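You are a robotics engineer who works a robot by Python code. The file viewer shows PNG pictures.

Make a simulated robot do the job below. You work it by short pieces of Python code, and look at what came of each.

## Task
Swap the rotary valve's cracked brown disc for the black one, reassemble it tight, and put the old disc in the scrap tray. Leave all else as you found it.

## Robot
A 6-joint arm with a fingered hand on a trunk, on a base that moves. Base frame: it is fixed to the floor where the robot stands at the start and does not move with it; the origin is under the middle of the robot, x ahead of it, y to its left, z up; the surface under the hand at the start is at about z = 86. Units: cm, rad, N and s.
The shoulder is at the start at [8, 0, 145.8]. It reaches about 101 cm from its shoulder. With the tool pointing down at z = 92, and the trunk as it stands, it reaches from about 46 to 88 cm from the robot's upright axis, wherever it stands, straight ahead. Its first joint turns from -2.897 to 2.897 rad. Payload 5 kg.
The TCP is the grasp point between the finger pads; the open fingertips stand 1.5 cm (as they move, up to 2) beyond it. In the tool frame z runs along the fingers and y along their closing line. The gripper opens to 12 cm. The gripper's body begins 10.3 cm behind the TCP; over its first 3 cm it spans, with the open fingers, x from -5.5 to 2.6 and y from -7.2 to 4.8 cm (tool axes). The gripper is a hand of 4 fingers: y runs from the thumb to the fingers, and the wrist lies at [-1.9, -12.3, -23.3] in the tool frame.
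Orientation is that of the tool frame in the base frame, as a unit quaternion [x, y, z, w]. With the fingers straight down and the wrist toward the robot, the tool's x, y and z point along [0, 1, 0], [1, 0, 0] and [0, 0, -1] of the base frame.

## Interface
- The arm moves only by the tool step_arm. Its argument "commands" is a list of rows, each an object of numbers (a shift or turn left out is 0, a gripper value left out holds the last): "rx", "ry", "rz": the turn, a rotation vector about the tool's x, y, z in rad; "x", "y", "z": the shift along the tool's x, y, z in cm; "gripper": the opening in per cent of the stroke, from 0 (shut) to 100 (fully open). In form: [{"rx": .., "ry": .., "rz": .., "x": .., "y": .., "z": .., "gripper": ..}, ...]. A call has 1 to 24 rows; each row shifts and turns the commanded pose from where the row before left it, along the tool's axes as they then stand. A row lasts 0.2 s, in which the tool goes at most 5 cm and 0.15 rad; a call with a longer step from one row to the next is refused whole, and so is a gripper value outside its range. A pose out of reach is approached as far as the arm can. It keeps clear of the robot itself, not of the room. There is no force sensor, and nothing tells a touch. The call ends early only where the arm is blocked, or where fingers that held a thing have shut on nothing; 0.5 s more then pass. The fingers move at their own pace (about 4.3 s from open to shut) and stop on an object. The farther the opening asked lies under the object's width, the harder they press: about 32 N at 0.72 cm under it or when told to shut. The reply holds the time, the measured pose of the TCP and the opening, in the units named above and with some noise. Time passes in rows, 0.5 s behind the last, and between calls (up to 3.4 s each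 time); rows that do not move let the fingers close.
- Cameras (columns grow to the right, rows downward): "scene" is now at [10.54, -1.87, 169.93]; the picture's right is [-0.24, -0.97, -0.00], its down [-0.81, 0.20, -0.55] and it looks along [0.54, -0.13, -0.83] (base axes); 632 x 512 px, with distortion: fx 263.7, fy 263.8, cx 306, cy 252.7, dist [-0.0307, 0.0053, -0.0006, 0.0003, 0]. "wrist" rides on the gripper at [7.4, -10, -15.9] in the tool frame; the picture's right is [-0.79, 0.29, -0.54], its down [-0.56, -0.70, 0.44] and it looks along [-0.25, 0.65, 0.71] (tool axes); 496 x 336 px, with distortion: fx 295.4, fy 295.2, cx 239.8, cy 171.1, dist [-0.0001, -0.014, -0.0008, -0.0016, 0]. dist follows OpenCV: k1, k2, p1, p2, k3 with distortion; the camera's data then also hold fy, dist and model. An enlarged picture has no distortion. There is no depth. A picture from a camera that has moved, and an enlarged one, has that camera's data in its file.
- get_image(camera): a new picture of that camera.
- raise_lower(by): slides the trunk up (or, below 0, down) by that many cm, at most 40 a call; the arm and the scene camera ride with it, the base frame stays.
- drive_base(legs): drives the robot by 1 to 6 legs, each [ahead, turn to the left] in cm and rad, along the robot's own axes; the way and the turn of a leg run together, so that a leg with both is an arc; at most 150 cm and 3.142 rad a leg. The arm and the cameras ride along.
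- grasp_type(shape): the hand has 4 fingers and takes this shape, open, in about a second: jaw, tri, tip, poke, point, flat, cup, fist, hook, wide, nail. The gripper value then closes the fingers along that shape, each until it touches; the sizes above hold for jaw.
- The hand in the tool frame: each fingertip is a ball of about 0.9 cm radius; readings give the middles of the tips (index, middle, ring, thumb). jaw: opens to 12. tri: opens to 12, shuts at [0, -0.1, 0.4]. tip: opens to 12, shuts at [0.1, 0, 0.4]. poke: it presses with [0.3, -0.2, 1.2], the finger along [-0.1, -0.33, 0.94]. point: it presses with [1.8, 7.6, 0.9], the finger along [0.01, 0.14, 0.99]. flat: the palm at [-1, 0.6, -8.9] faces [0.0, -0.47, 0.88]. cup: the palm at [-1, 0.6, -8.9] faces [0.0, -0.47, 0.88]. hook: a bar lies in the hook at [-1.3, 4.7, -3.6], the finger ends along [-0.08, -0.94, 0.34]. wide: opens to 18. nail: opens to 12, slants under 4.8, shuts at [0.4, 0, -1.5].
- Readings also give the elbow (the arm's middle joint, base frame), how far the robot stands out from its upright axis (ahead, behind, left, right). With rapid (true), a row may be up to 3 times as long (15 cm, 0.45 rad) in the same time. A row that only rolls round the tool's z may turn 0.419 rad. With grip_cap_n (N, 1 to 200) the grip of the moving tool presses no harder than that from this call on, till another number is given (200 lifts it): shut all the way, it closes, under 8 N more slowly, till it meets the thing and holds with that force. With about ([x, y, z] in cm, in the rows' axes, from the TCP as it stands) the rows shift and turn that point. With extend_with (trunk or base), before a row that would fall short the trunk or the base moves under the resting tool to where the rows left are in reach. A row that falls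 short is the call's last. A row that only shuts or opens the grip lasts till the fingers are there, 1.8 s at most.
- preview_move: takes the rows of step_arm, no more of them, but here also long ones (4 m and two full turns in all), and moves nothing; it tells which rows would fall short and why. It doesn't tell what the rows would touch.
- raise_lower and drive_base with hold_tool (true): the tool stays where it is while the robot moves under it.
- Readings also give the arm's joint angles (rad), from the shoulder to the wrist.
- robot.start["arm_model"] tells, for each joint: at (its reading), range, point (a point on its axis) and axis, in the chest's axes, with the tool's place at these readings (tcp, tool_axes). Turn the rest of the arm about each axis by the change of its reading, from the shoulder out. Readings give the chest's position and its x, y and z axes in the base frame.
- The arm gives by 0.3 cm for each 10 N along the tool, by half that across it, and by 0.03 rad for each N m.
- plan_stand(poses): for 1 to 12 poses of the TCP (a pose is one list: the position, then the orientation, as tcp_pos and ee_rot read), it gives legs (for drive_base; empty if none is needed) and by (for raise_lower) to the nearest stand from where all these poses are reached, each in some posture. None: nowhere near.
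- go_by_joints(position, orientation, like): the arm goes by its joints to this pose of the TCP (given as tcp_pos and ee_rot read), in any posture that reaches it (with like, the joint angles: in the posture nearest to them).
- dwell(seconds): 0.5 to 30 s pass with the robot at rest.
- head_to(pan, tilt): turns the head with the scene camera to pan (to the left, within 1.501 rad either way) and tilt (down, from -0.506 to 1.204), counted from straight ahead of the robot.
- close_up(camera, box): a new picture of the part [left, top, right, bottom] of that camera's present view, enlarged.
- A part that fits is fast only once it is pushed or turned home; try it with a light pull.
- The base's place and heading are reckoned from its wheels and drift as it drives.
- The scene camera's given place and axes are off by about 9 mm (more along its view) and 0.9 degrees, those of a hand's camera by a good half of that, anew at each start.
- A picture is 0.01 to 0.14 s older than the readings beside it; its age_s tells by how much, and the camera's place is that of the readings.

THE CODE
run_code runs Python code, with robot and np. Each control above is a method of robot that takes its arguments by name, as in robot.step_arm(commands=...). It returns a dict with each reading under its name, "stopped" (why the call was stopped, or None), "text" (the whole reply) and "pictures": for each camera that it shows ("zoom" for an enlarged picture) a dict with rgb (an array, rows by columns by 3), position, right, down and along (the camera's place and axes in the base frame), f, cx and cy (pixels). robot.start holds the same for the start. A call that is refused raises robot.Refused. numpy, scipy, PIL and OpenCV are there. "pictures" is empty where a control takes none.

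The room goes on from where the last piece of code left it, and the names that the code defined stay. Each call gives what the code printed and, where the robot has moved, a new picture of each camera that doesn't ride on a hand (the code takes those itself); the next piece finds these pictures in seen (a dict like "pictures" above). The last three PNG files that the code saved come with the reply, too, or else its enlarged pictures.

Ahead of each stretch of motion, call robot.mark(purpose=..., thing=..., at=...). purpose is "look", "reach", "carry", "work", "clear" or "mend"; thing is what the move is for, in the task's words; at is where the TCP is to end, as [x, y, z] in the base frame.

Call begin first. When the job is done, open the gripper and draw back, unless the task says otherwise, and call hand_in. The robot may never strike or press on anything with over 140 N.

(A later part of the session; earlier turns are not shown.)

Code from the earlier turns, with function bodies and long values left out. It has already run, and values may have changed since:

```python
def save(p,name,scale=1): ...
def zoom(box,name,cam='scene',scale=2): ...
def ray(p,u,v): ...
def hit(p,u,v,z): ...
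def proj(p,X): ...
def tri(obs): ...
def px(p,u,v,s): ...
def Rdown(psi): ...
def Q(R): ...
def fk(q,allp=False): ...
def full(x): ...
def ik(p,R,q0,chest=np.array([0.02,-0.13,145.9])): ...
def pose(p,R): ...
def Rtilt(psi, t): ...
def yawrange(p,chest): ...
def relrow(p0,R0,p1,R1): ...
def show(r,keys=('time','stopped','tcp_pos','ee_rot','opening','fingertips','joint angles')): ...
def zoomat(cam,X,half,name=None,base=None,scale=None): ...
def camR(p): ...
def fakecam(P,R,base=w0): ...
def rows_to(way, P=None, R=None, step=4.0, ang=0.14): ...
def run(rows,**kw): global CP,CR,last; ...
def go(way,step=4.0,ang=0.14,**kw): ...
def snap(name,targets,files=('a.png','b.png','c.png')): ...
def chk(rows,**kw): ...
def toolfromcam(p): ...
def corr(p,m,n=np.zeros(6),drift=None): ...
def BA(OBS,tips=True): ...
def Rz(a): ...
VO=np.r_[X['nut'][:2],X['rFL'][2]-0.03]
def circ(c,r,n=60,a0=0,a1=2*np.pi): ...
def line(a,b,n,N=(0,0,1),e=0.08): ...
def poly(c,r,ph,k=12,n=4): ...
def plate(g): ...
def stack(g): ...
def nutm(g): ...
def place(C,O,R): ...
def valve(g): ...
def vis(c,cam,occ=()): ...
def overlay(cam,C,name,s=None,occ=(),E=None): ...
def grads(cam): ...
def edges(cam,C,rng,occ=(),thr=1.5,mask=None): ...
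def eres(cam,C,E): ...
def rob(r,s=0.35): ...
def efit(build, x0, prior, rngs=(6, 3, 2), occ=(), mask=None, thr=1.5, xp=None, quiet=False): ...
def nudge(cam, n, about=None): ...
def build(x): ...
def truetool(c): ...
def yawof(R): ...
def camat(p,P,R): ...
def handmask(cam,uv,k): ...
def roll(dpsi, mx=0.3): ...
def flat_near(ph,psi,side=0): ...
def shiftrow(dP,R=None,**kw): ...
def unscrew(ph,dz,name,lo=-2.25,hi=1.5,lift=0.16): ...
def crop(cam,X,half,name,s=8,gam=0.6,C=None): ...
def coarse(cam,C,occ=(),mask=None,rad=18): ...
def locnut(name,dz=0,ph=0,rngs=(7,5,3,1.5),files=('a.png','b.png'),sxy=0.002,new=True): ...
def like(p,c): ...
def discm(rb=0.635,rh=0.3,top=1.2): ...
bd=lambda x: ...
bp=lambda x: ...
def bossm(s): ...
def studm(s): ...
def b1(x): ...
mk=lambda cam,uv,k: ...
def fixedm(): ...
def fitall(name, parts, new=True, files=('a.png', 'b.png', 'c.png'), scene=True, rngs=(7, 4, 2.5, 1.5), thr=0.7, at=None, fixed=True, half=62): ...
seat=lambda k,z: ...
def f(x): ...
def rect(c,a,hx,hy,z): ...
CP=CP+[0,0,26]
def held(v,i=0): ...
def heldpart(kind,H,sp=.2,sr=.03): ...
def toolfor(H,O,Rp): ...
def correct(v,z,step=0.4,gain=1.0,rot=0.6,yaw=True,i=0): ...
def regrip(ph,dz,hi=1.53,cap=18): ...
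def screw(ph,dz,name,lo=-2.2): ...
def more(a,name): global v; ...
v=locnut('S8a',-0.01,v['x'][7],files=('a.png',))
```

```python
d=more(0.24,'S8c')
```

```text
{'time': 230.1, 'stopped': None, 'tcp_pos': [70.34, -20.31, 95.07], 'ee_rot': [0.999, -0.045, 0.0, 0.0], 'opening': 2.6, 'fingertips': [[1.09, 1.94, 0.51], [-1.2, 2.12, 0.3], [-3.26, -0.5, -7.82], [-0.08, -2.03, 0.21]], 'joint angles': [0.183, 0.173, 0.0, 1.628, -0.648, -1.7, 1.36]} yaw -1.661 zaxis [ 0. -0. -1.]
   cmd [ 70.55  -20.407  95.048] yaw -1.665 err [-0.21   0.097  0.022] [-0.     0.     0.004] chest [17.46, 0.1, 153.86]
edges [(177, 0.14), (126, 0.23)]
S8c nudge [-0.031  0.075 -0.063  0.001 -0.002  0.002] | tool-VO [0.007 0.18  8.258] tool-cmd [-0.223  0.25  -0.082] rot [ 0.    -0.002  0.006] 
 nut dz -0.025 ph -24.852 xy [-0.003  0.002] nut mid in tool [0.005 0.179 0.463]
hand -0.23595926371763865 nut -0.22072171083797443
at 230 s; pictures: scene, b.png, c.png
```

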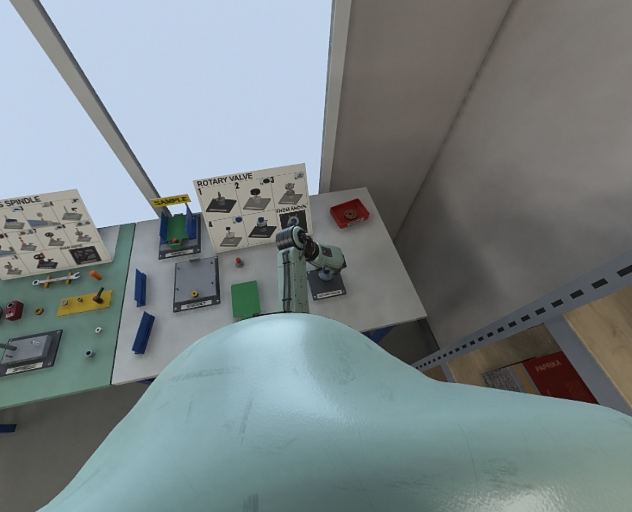

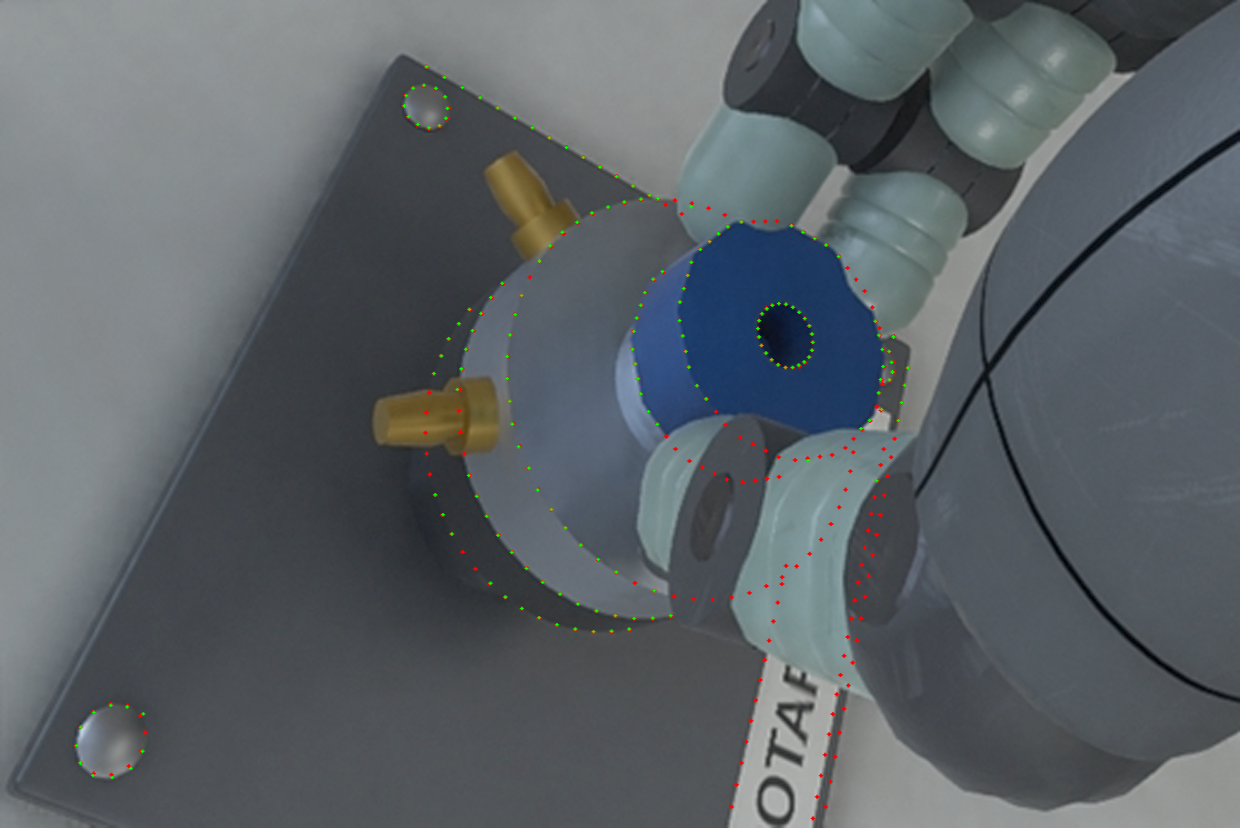

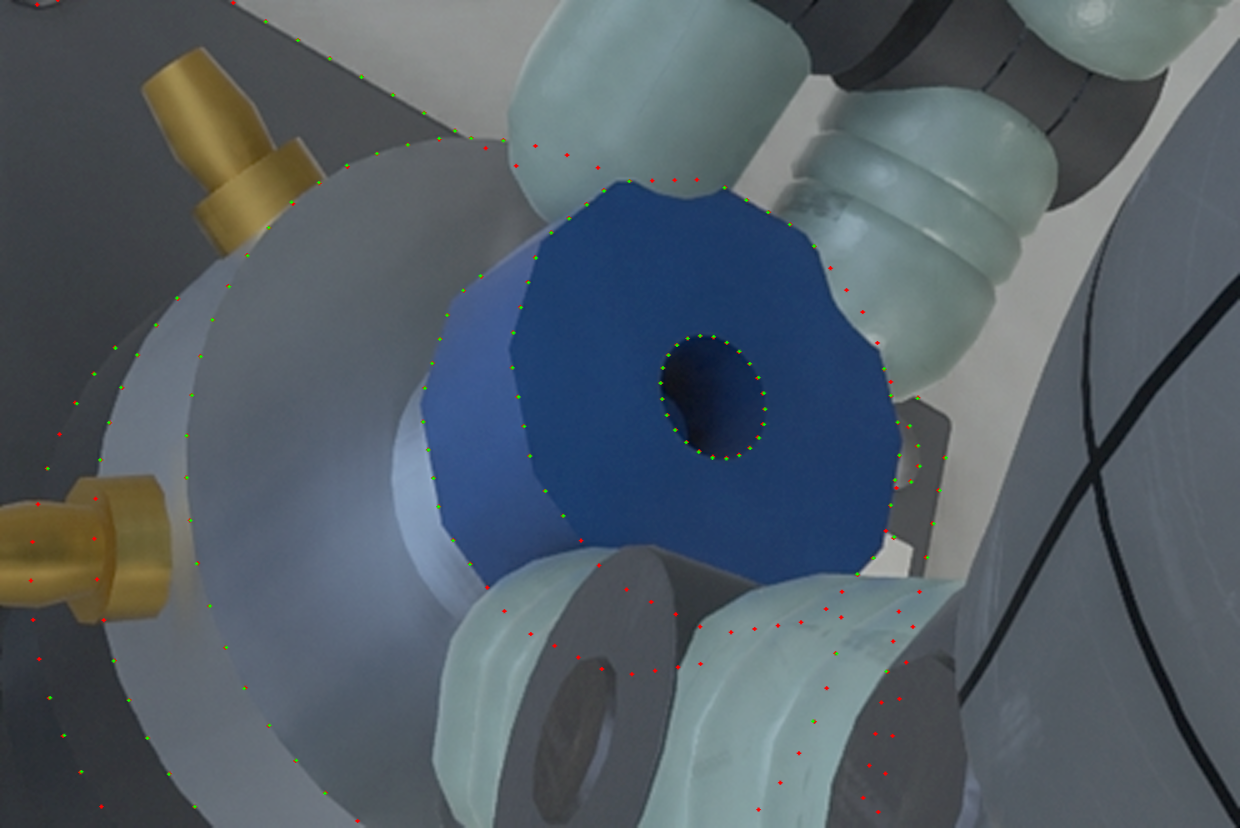

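```python
d=more(0.28,'S8d')
```

```text
{'time': 231.1, 'stopped': None, 'tcp_pos': [70.44, -20.4, 95.11], 'ee_rot': [0.983, -0.183, 0.0, 0.0], 'opening': 2.58, 'fingertips': [[1.09, 1.94, 0.51], [-1.19, 2.1, 0.22], [-3.26, -0.5, -7.82], [-0.16, -2.06, 0.18]], 'joint angles': [0.176, 0.26, 0.0, 1.51, -0.66, -1.847, 1.606]} yaw -1.939 zaxis [ 0. -0. -1.]
   cmd [ 70.55  -20.407  95.048] yaw -1.945 err [-0.11   0.007  0.062] [-0.     0.     0.006] chest [17.49, 0.04, 153.82]
edges [(165, 0.14), (116, 0.13)]
S8d nudge [ 0.065  0.049 -0.107 -0.    -0.001  0.003] | tool-VO [0.087 0.137 8.255] tool-cmd [-0.143  0.207 -0.085] rot [ 0.001 -0.     0.007] 
 nut dz -0.022 ph -25.080 xy [-0.002  0.002] nut mid in tool [-0.034  0.158  0.457]
hand -0.2786943644207758 nut -0.22766187302601537
at 231 s; pictures: scene, b.png, c.png
```

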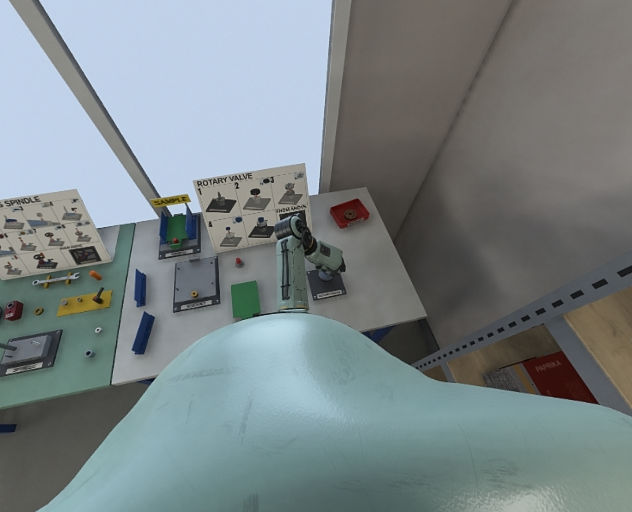

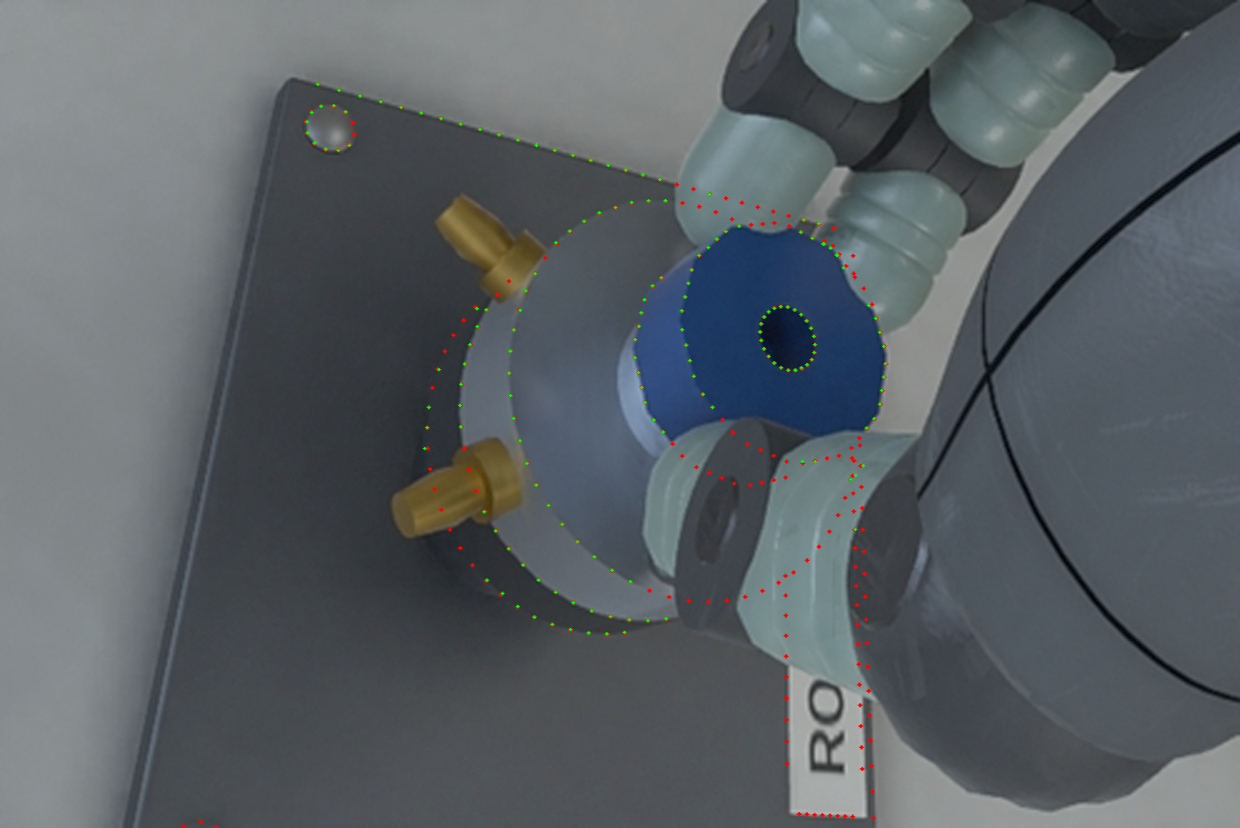

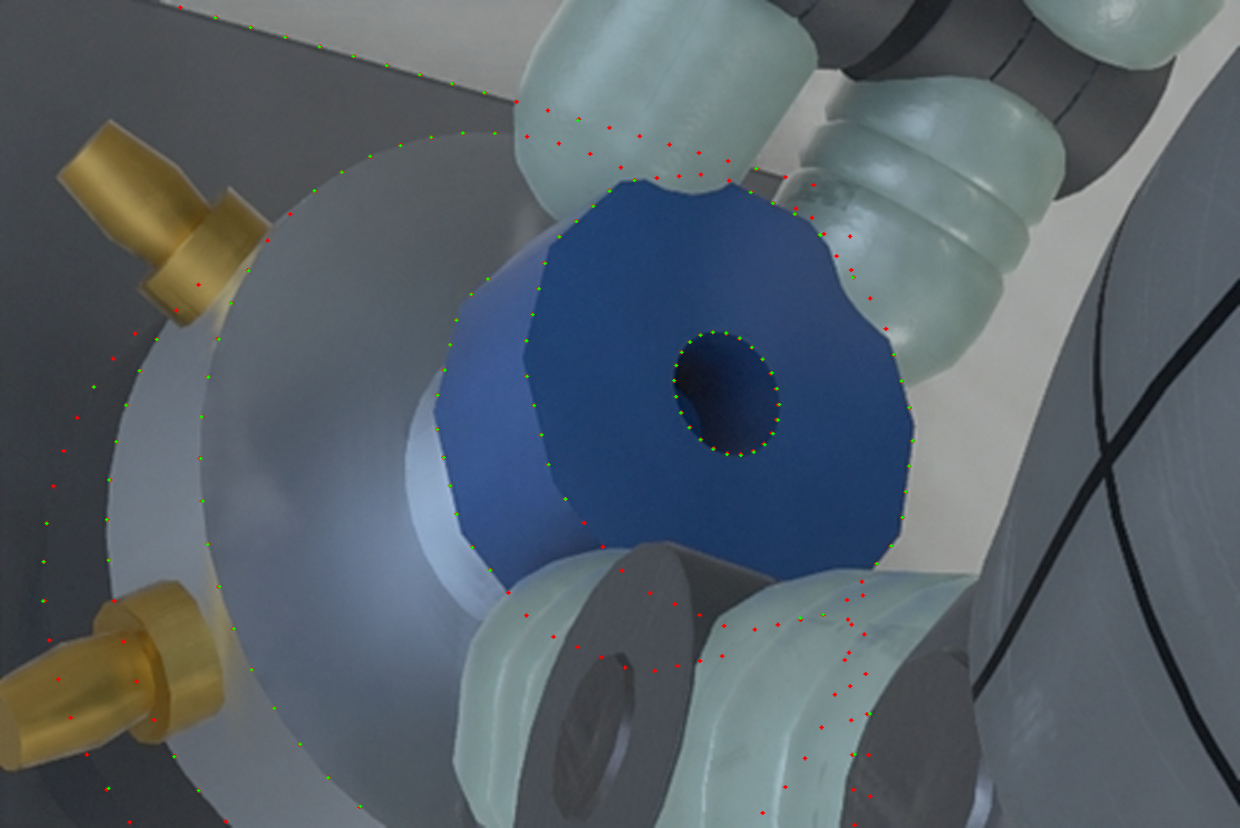

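```python
d=more(0.3,'S8e')
```

```text
{'time': 232.0, 'stopped': None, 'tcp_pos': [70.46, -20.45, 95.0], 'ee_rot': [0.946, -0.325, 0.003, 0.0], 'opening': 2.57, 'fingertips': [[1.09, 1.94, 0.37], [-1.19, 2.1, 0.22], [-3.26, -0.5, -7.82], [-0.25, -1.97, 0.24]], 'joint angles': [0.188, 0.349, 0.0, 1.379, -0.623, -1.976, 1.871]} yaw -2.233 zaxis [ 0.006 -0.002 -1.   ]
   cmd [ 70.55  -20.407  95.048] yaw -2.245 err [-0.09  -0.043 -0.048] [-0.002 -0.006  0.013] chest [17.53, 0.03, 153.81]
edges [(159, 0.14), (126, 0.18)]
S8e nudge [ 0.04  -0.044 -0.099  0.002 -0.001  0.002] | tool-VO [0.159 0.094 8.274] tool-cmd [-0.071  0.164 -0.066] rot [-0.002 -0.006  0.012] 
 nut dz -0.010 ph -25.300 xy [-0.     0.001] nut mid in tool [-0.071  0.172  0.464]
hand -0.29476512122207477 nut -0.22020470275174375
at 232 s; pictures: scene, b.png, c.png
```

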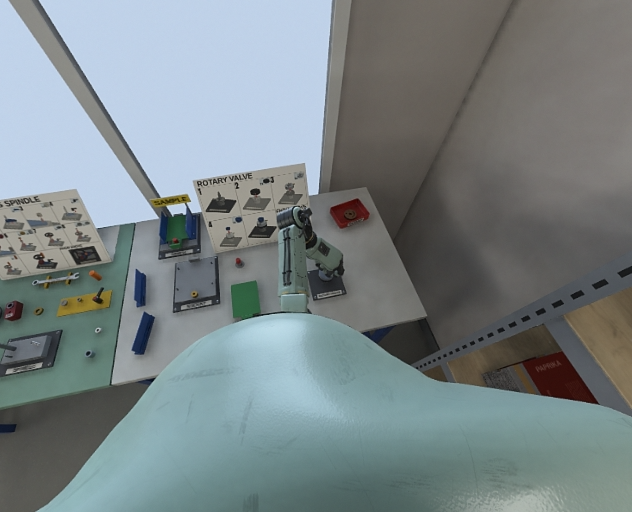

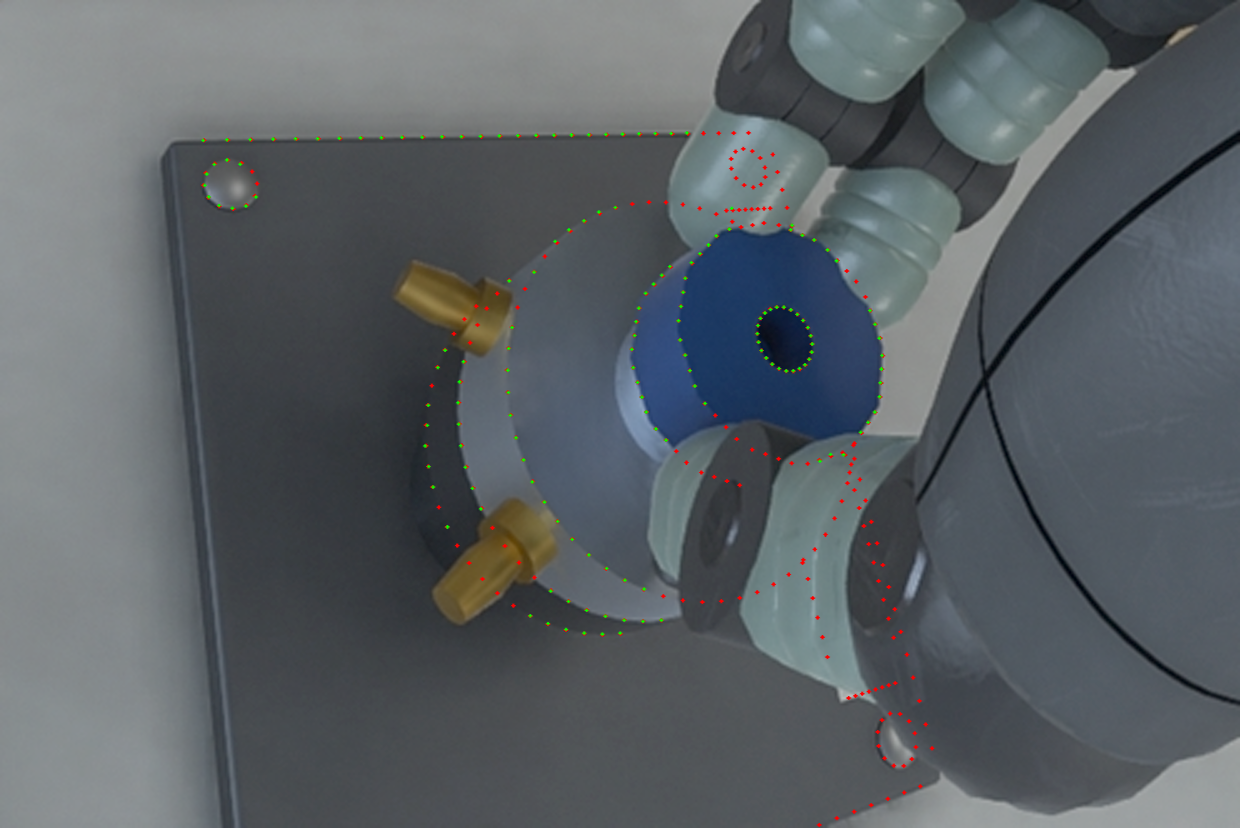

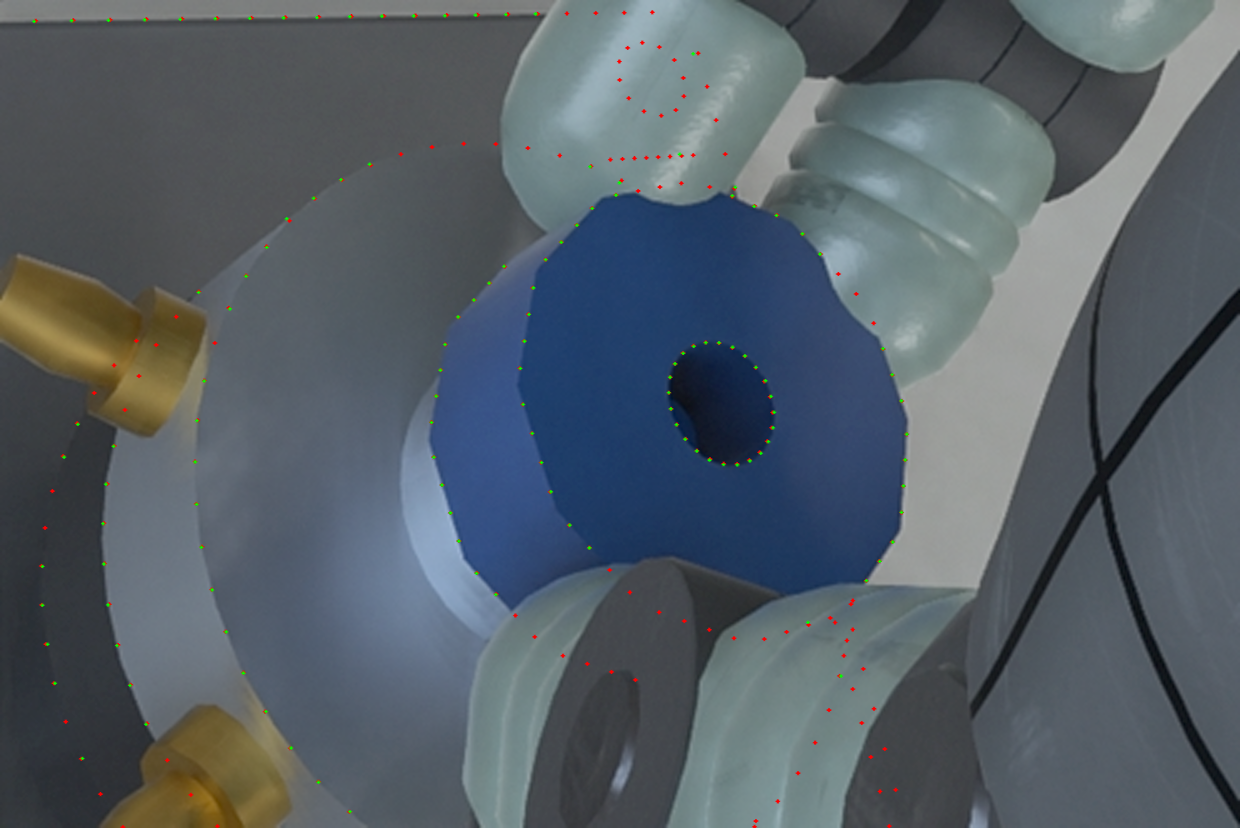

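```python
robot.mark(purpose='clear',thing='rotary valve',at=[68,-17,110])
p=v['x'][7]
rows=[dict(gripper=50)]+rows_to([(CP+[0,0,1.0],Rdown(-2.11),60),(CP+[0,0,4.5],Rdown(-1.85),70,2)])
if chk(rows):
    run(rows);v=locnut('Z0',-0.02,p,files=());print('nut moved after release',v['x'][7]-p)
    rows=rows_to([([68,-17,110],Rdown(-1.35),100,3)])
    if chk(rows): run(rows)
zoomat('scene',VO+[-1,0,3.5],24,'a.png');zoom([110,150,420,345],'b.png');v=snap('Z1',[(VO+[0,0,4],60)],('c.png',))
```

```text
preview: every row is in reach
{'time': 234.5, 'stopped': None, 'tcp_pos': [70.09, -20.51, 99.5], 'ee_rot': [0.99, -0.141, 0.001, -0.002], 'opening': 8.26, 'fingertips': [[1.15, 5.0, 0.52], [-1.04, 5.11, 0.52], [-3.31, -0.84, -6.63], [-0.09, -5.11, 0.31]], 'joint angles': [0.182, 0.244, 0.0, 1.663, -0.682, -1.901, 1.443]} yaw -1.854 zaxis [ 0.003  0.004 -1.   ]
   cmd [ 70.55  -20.407  99.548] yaw -1.850 err [-0.46  -0.103 -0.048] [ 0.004 -0.003 -0.004] chest [17.43, 0.01, 153.86]
edges [(251, 0.1), (220, 0.15)]
Z0 nudge [ 0.112 -0.057 -0.037  0.001 -0.004  0.003] | tool-VO [-0.261 -0.065 12.76 ] tool-cmd [-0.491  0.005 -0.08 ] rot [ 0.003 -0.005 -0.002] 
 nut dz -0.007 ph -25.299 xy [-0.004  0.005] nut mid in tool [ 0.208 -0.117  4.948]
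nut moved after release 0.001053548457832676
preview: every row is in reach
{'time': 235.9, 'stopped': None, 'tcp_pos': [67.56, -17.28, 109.72], 'ee_rot': [0.994, 0.109, -0.002, 0.001], 'opening': 11.35, 'fingertips': [[1.09, 6.69, 0.39], [-1.15, 6.94, 0.48], [-3.31, -0.84, -6.63], [-0.05, -6.97, 0.25]], 'joint angles': [0.152, 0.14, 0.0, 2.135, -0.646, -1.932, 0.86]} yaw -1.352 zaxis [-0.004 -0.002 -1.   ]
   cmd [ 68. -17. 110.] yaw -1.350 err [-0.44 -0.28 -0.28] [-0.002  0.004 -0.002] chest [17.44, 0.0, 153.86]
at 238 s; pictures: scene, a.png, b.png, c.png
```

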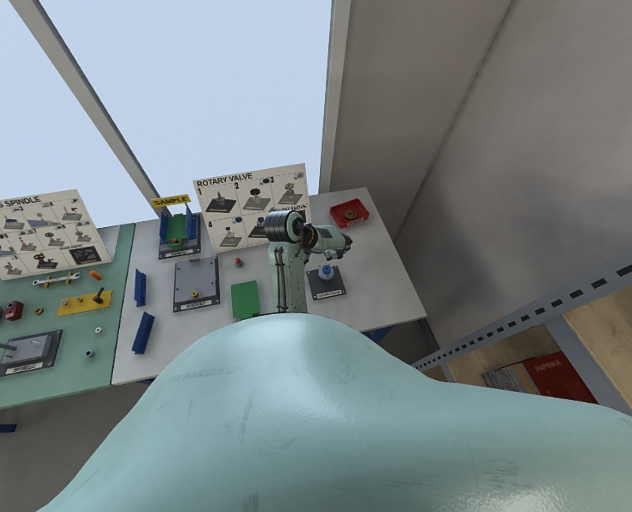

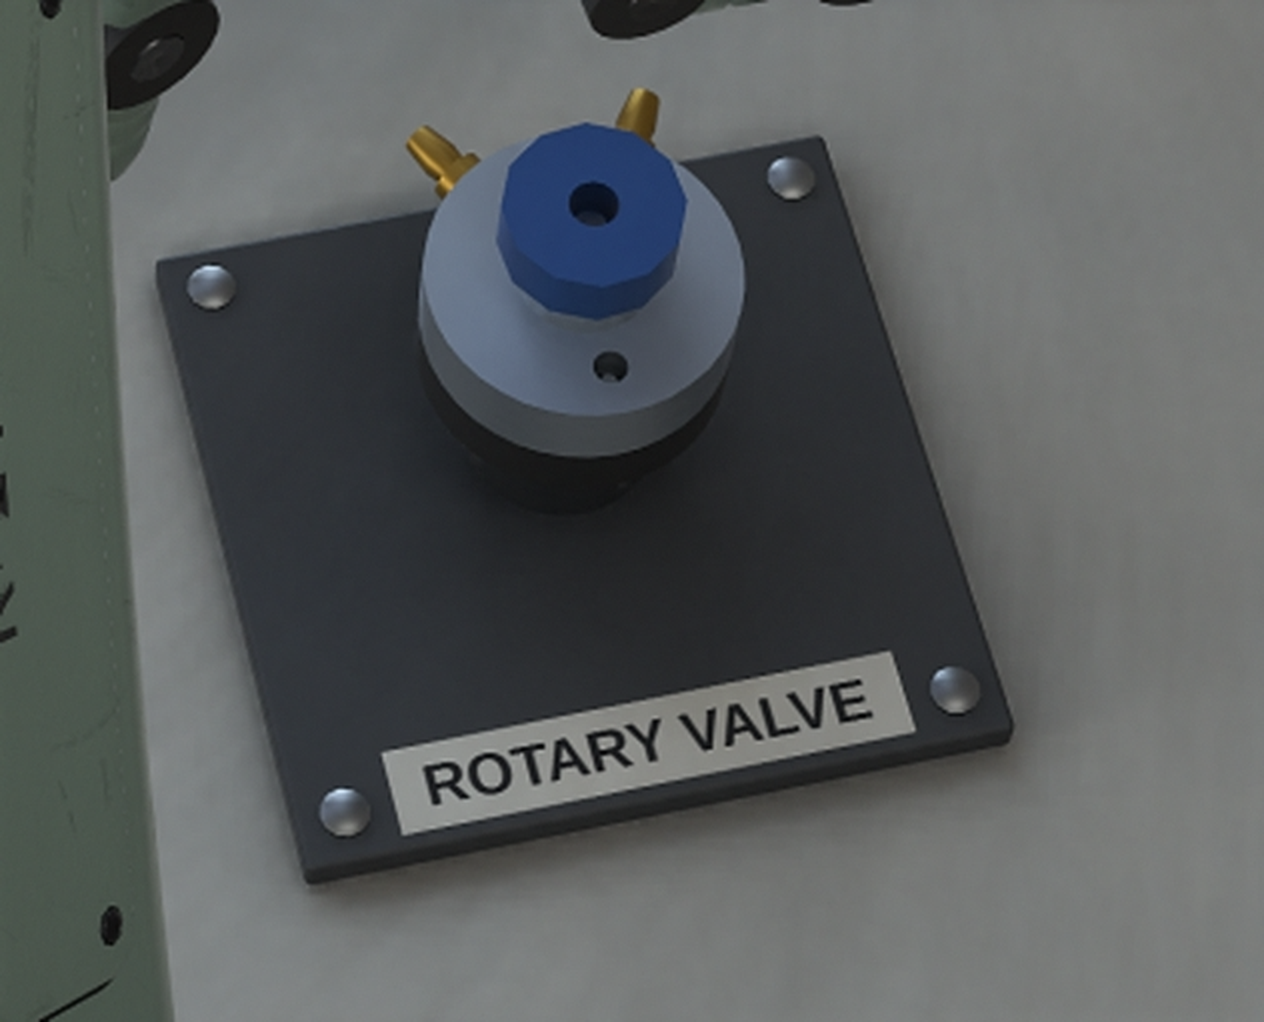

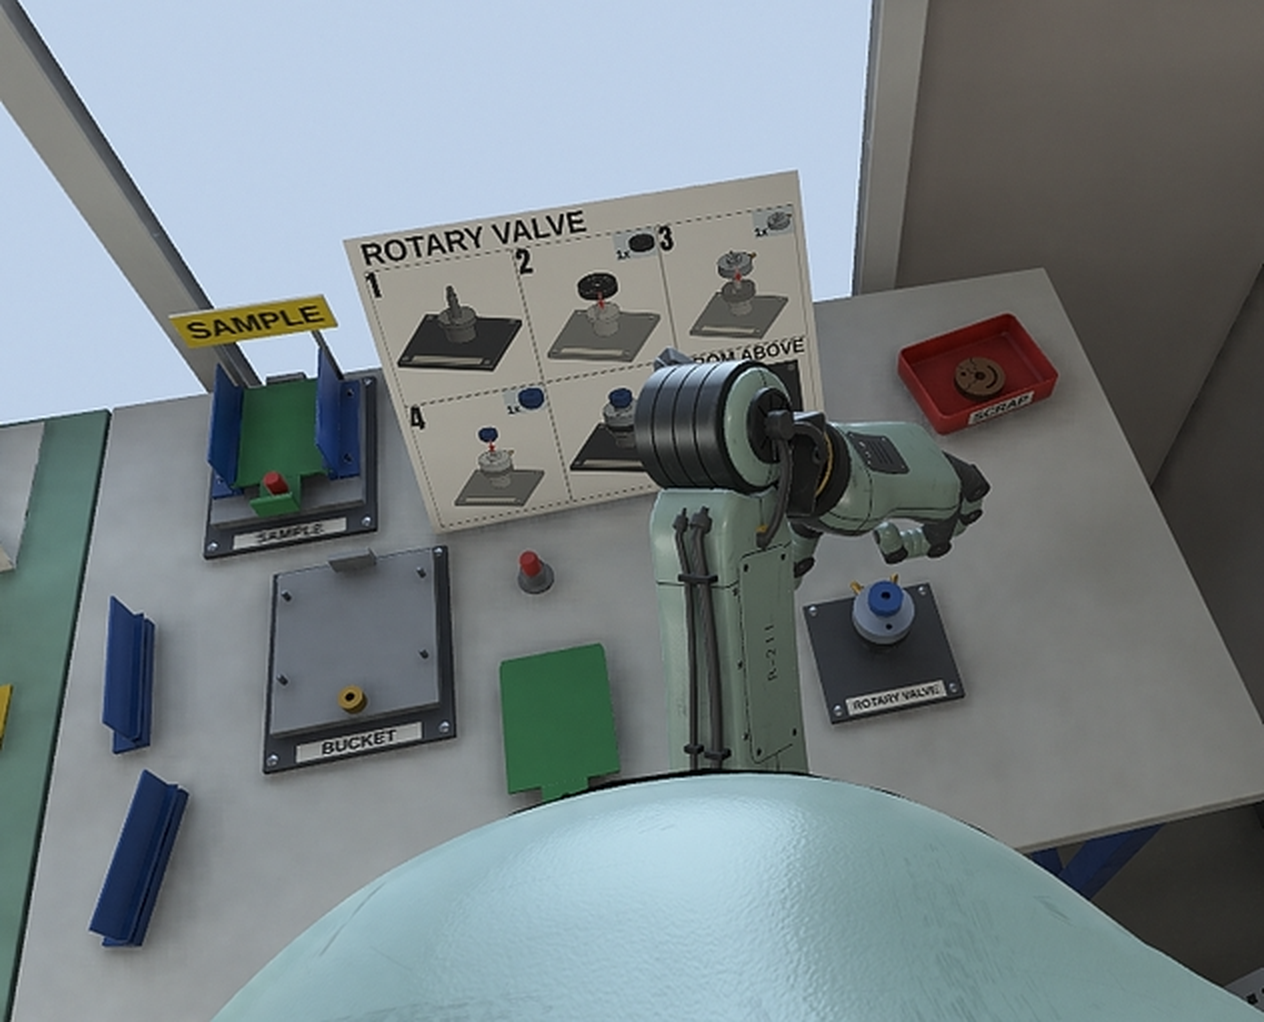

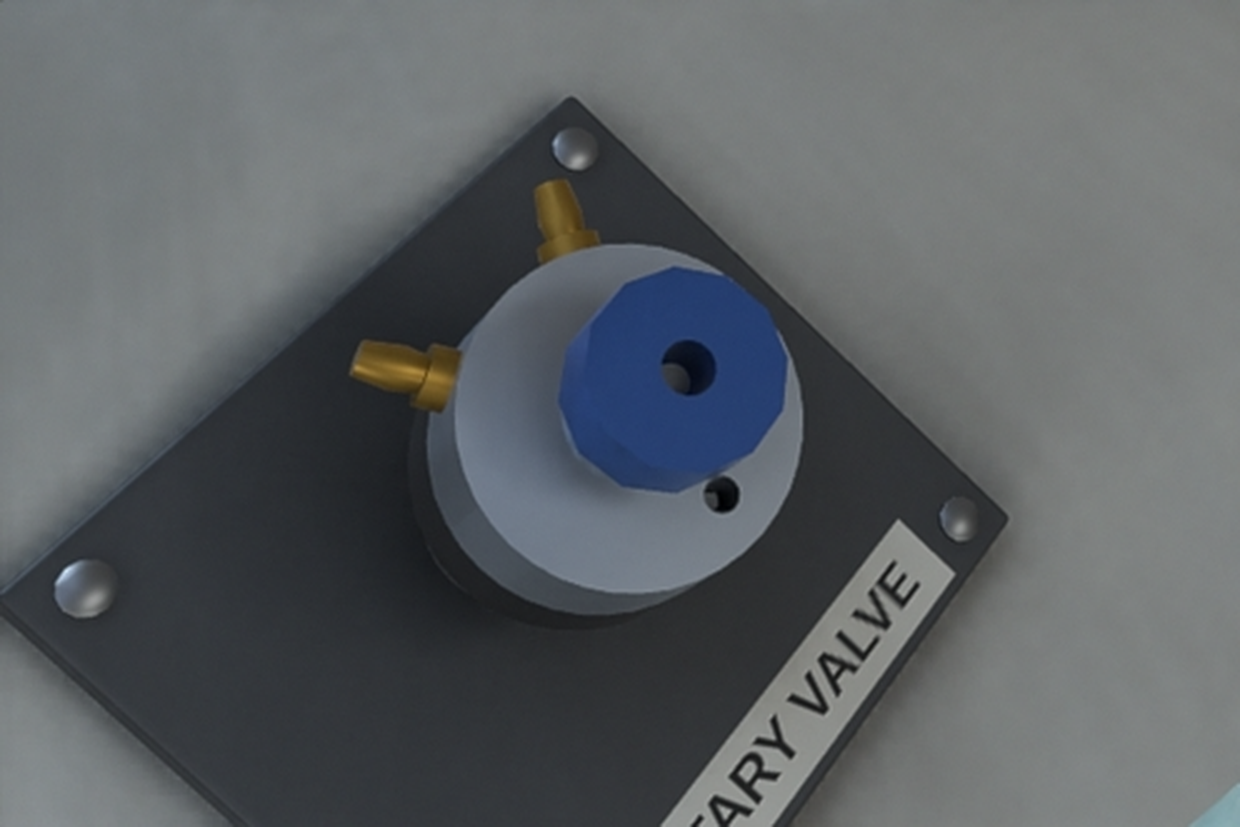

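Request:
hand_in()

```text
Handed in.
```

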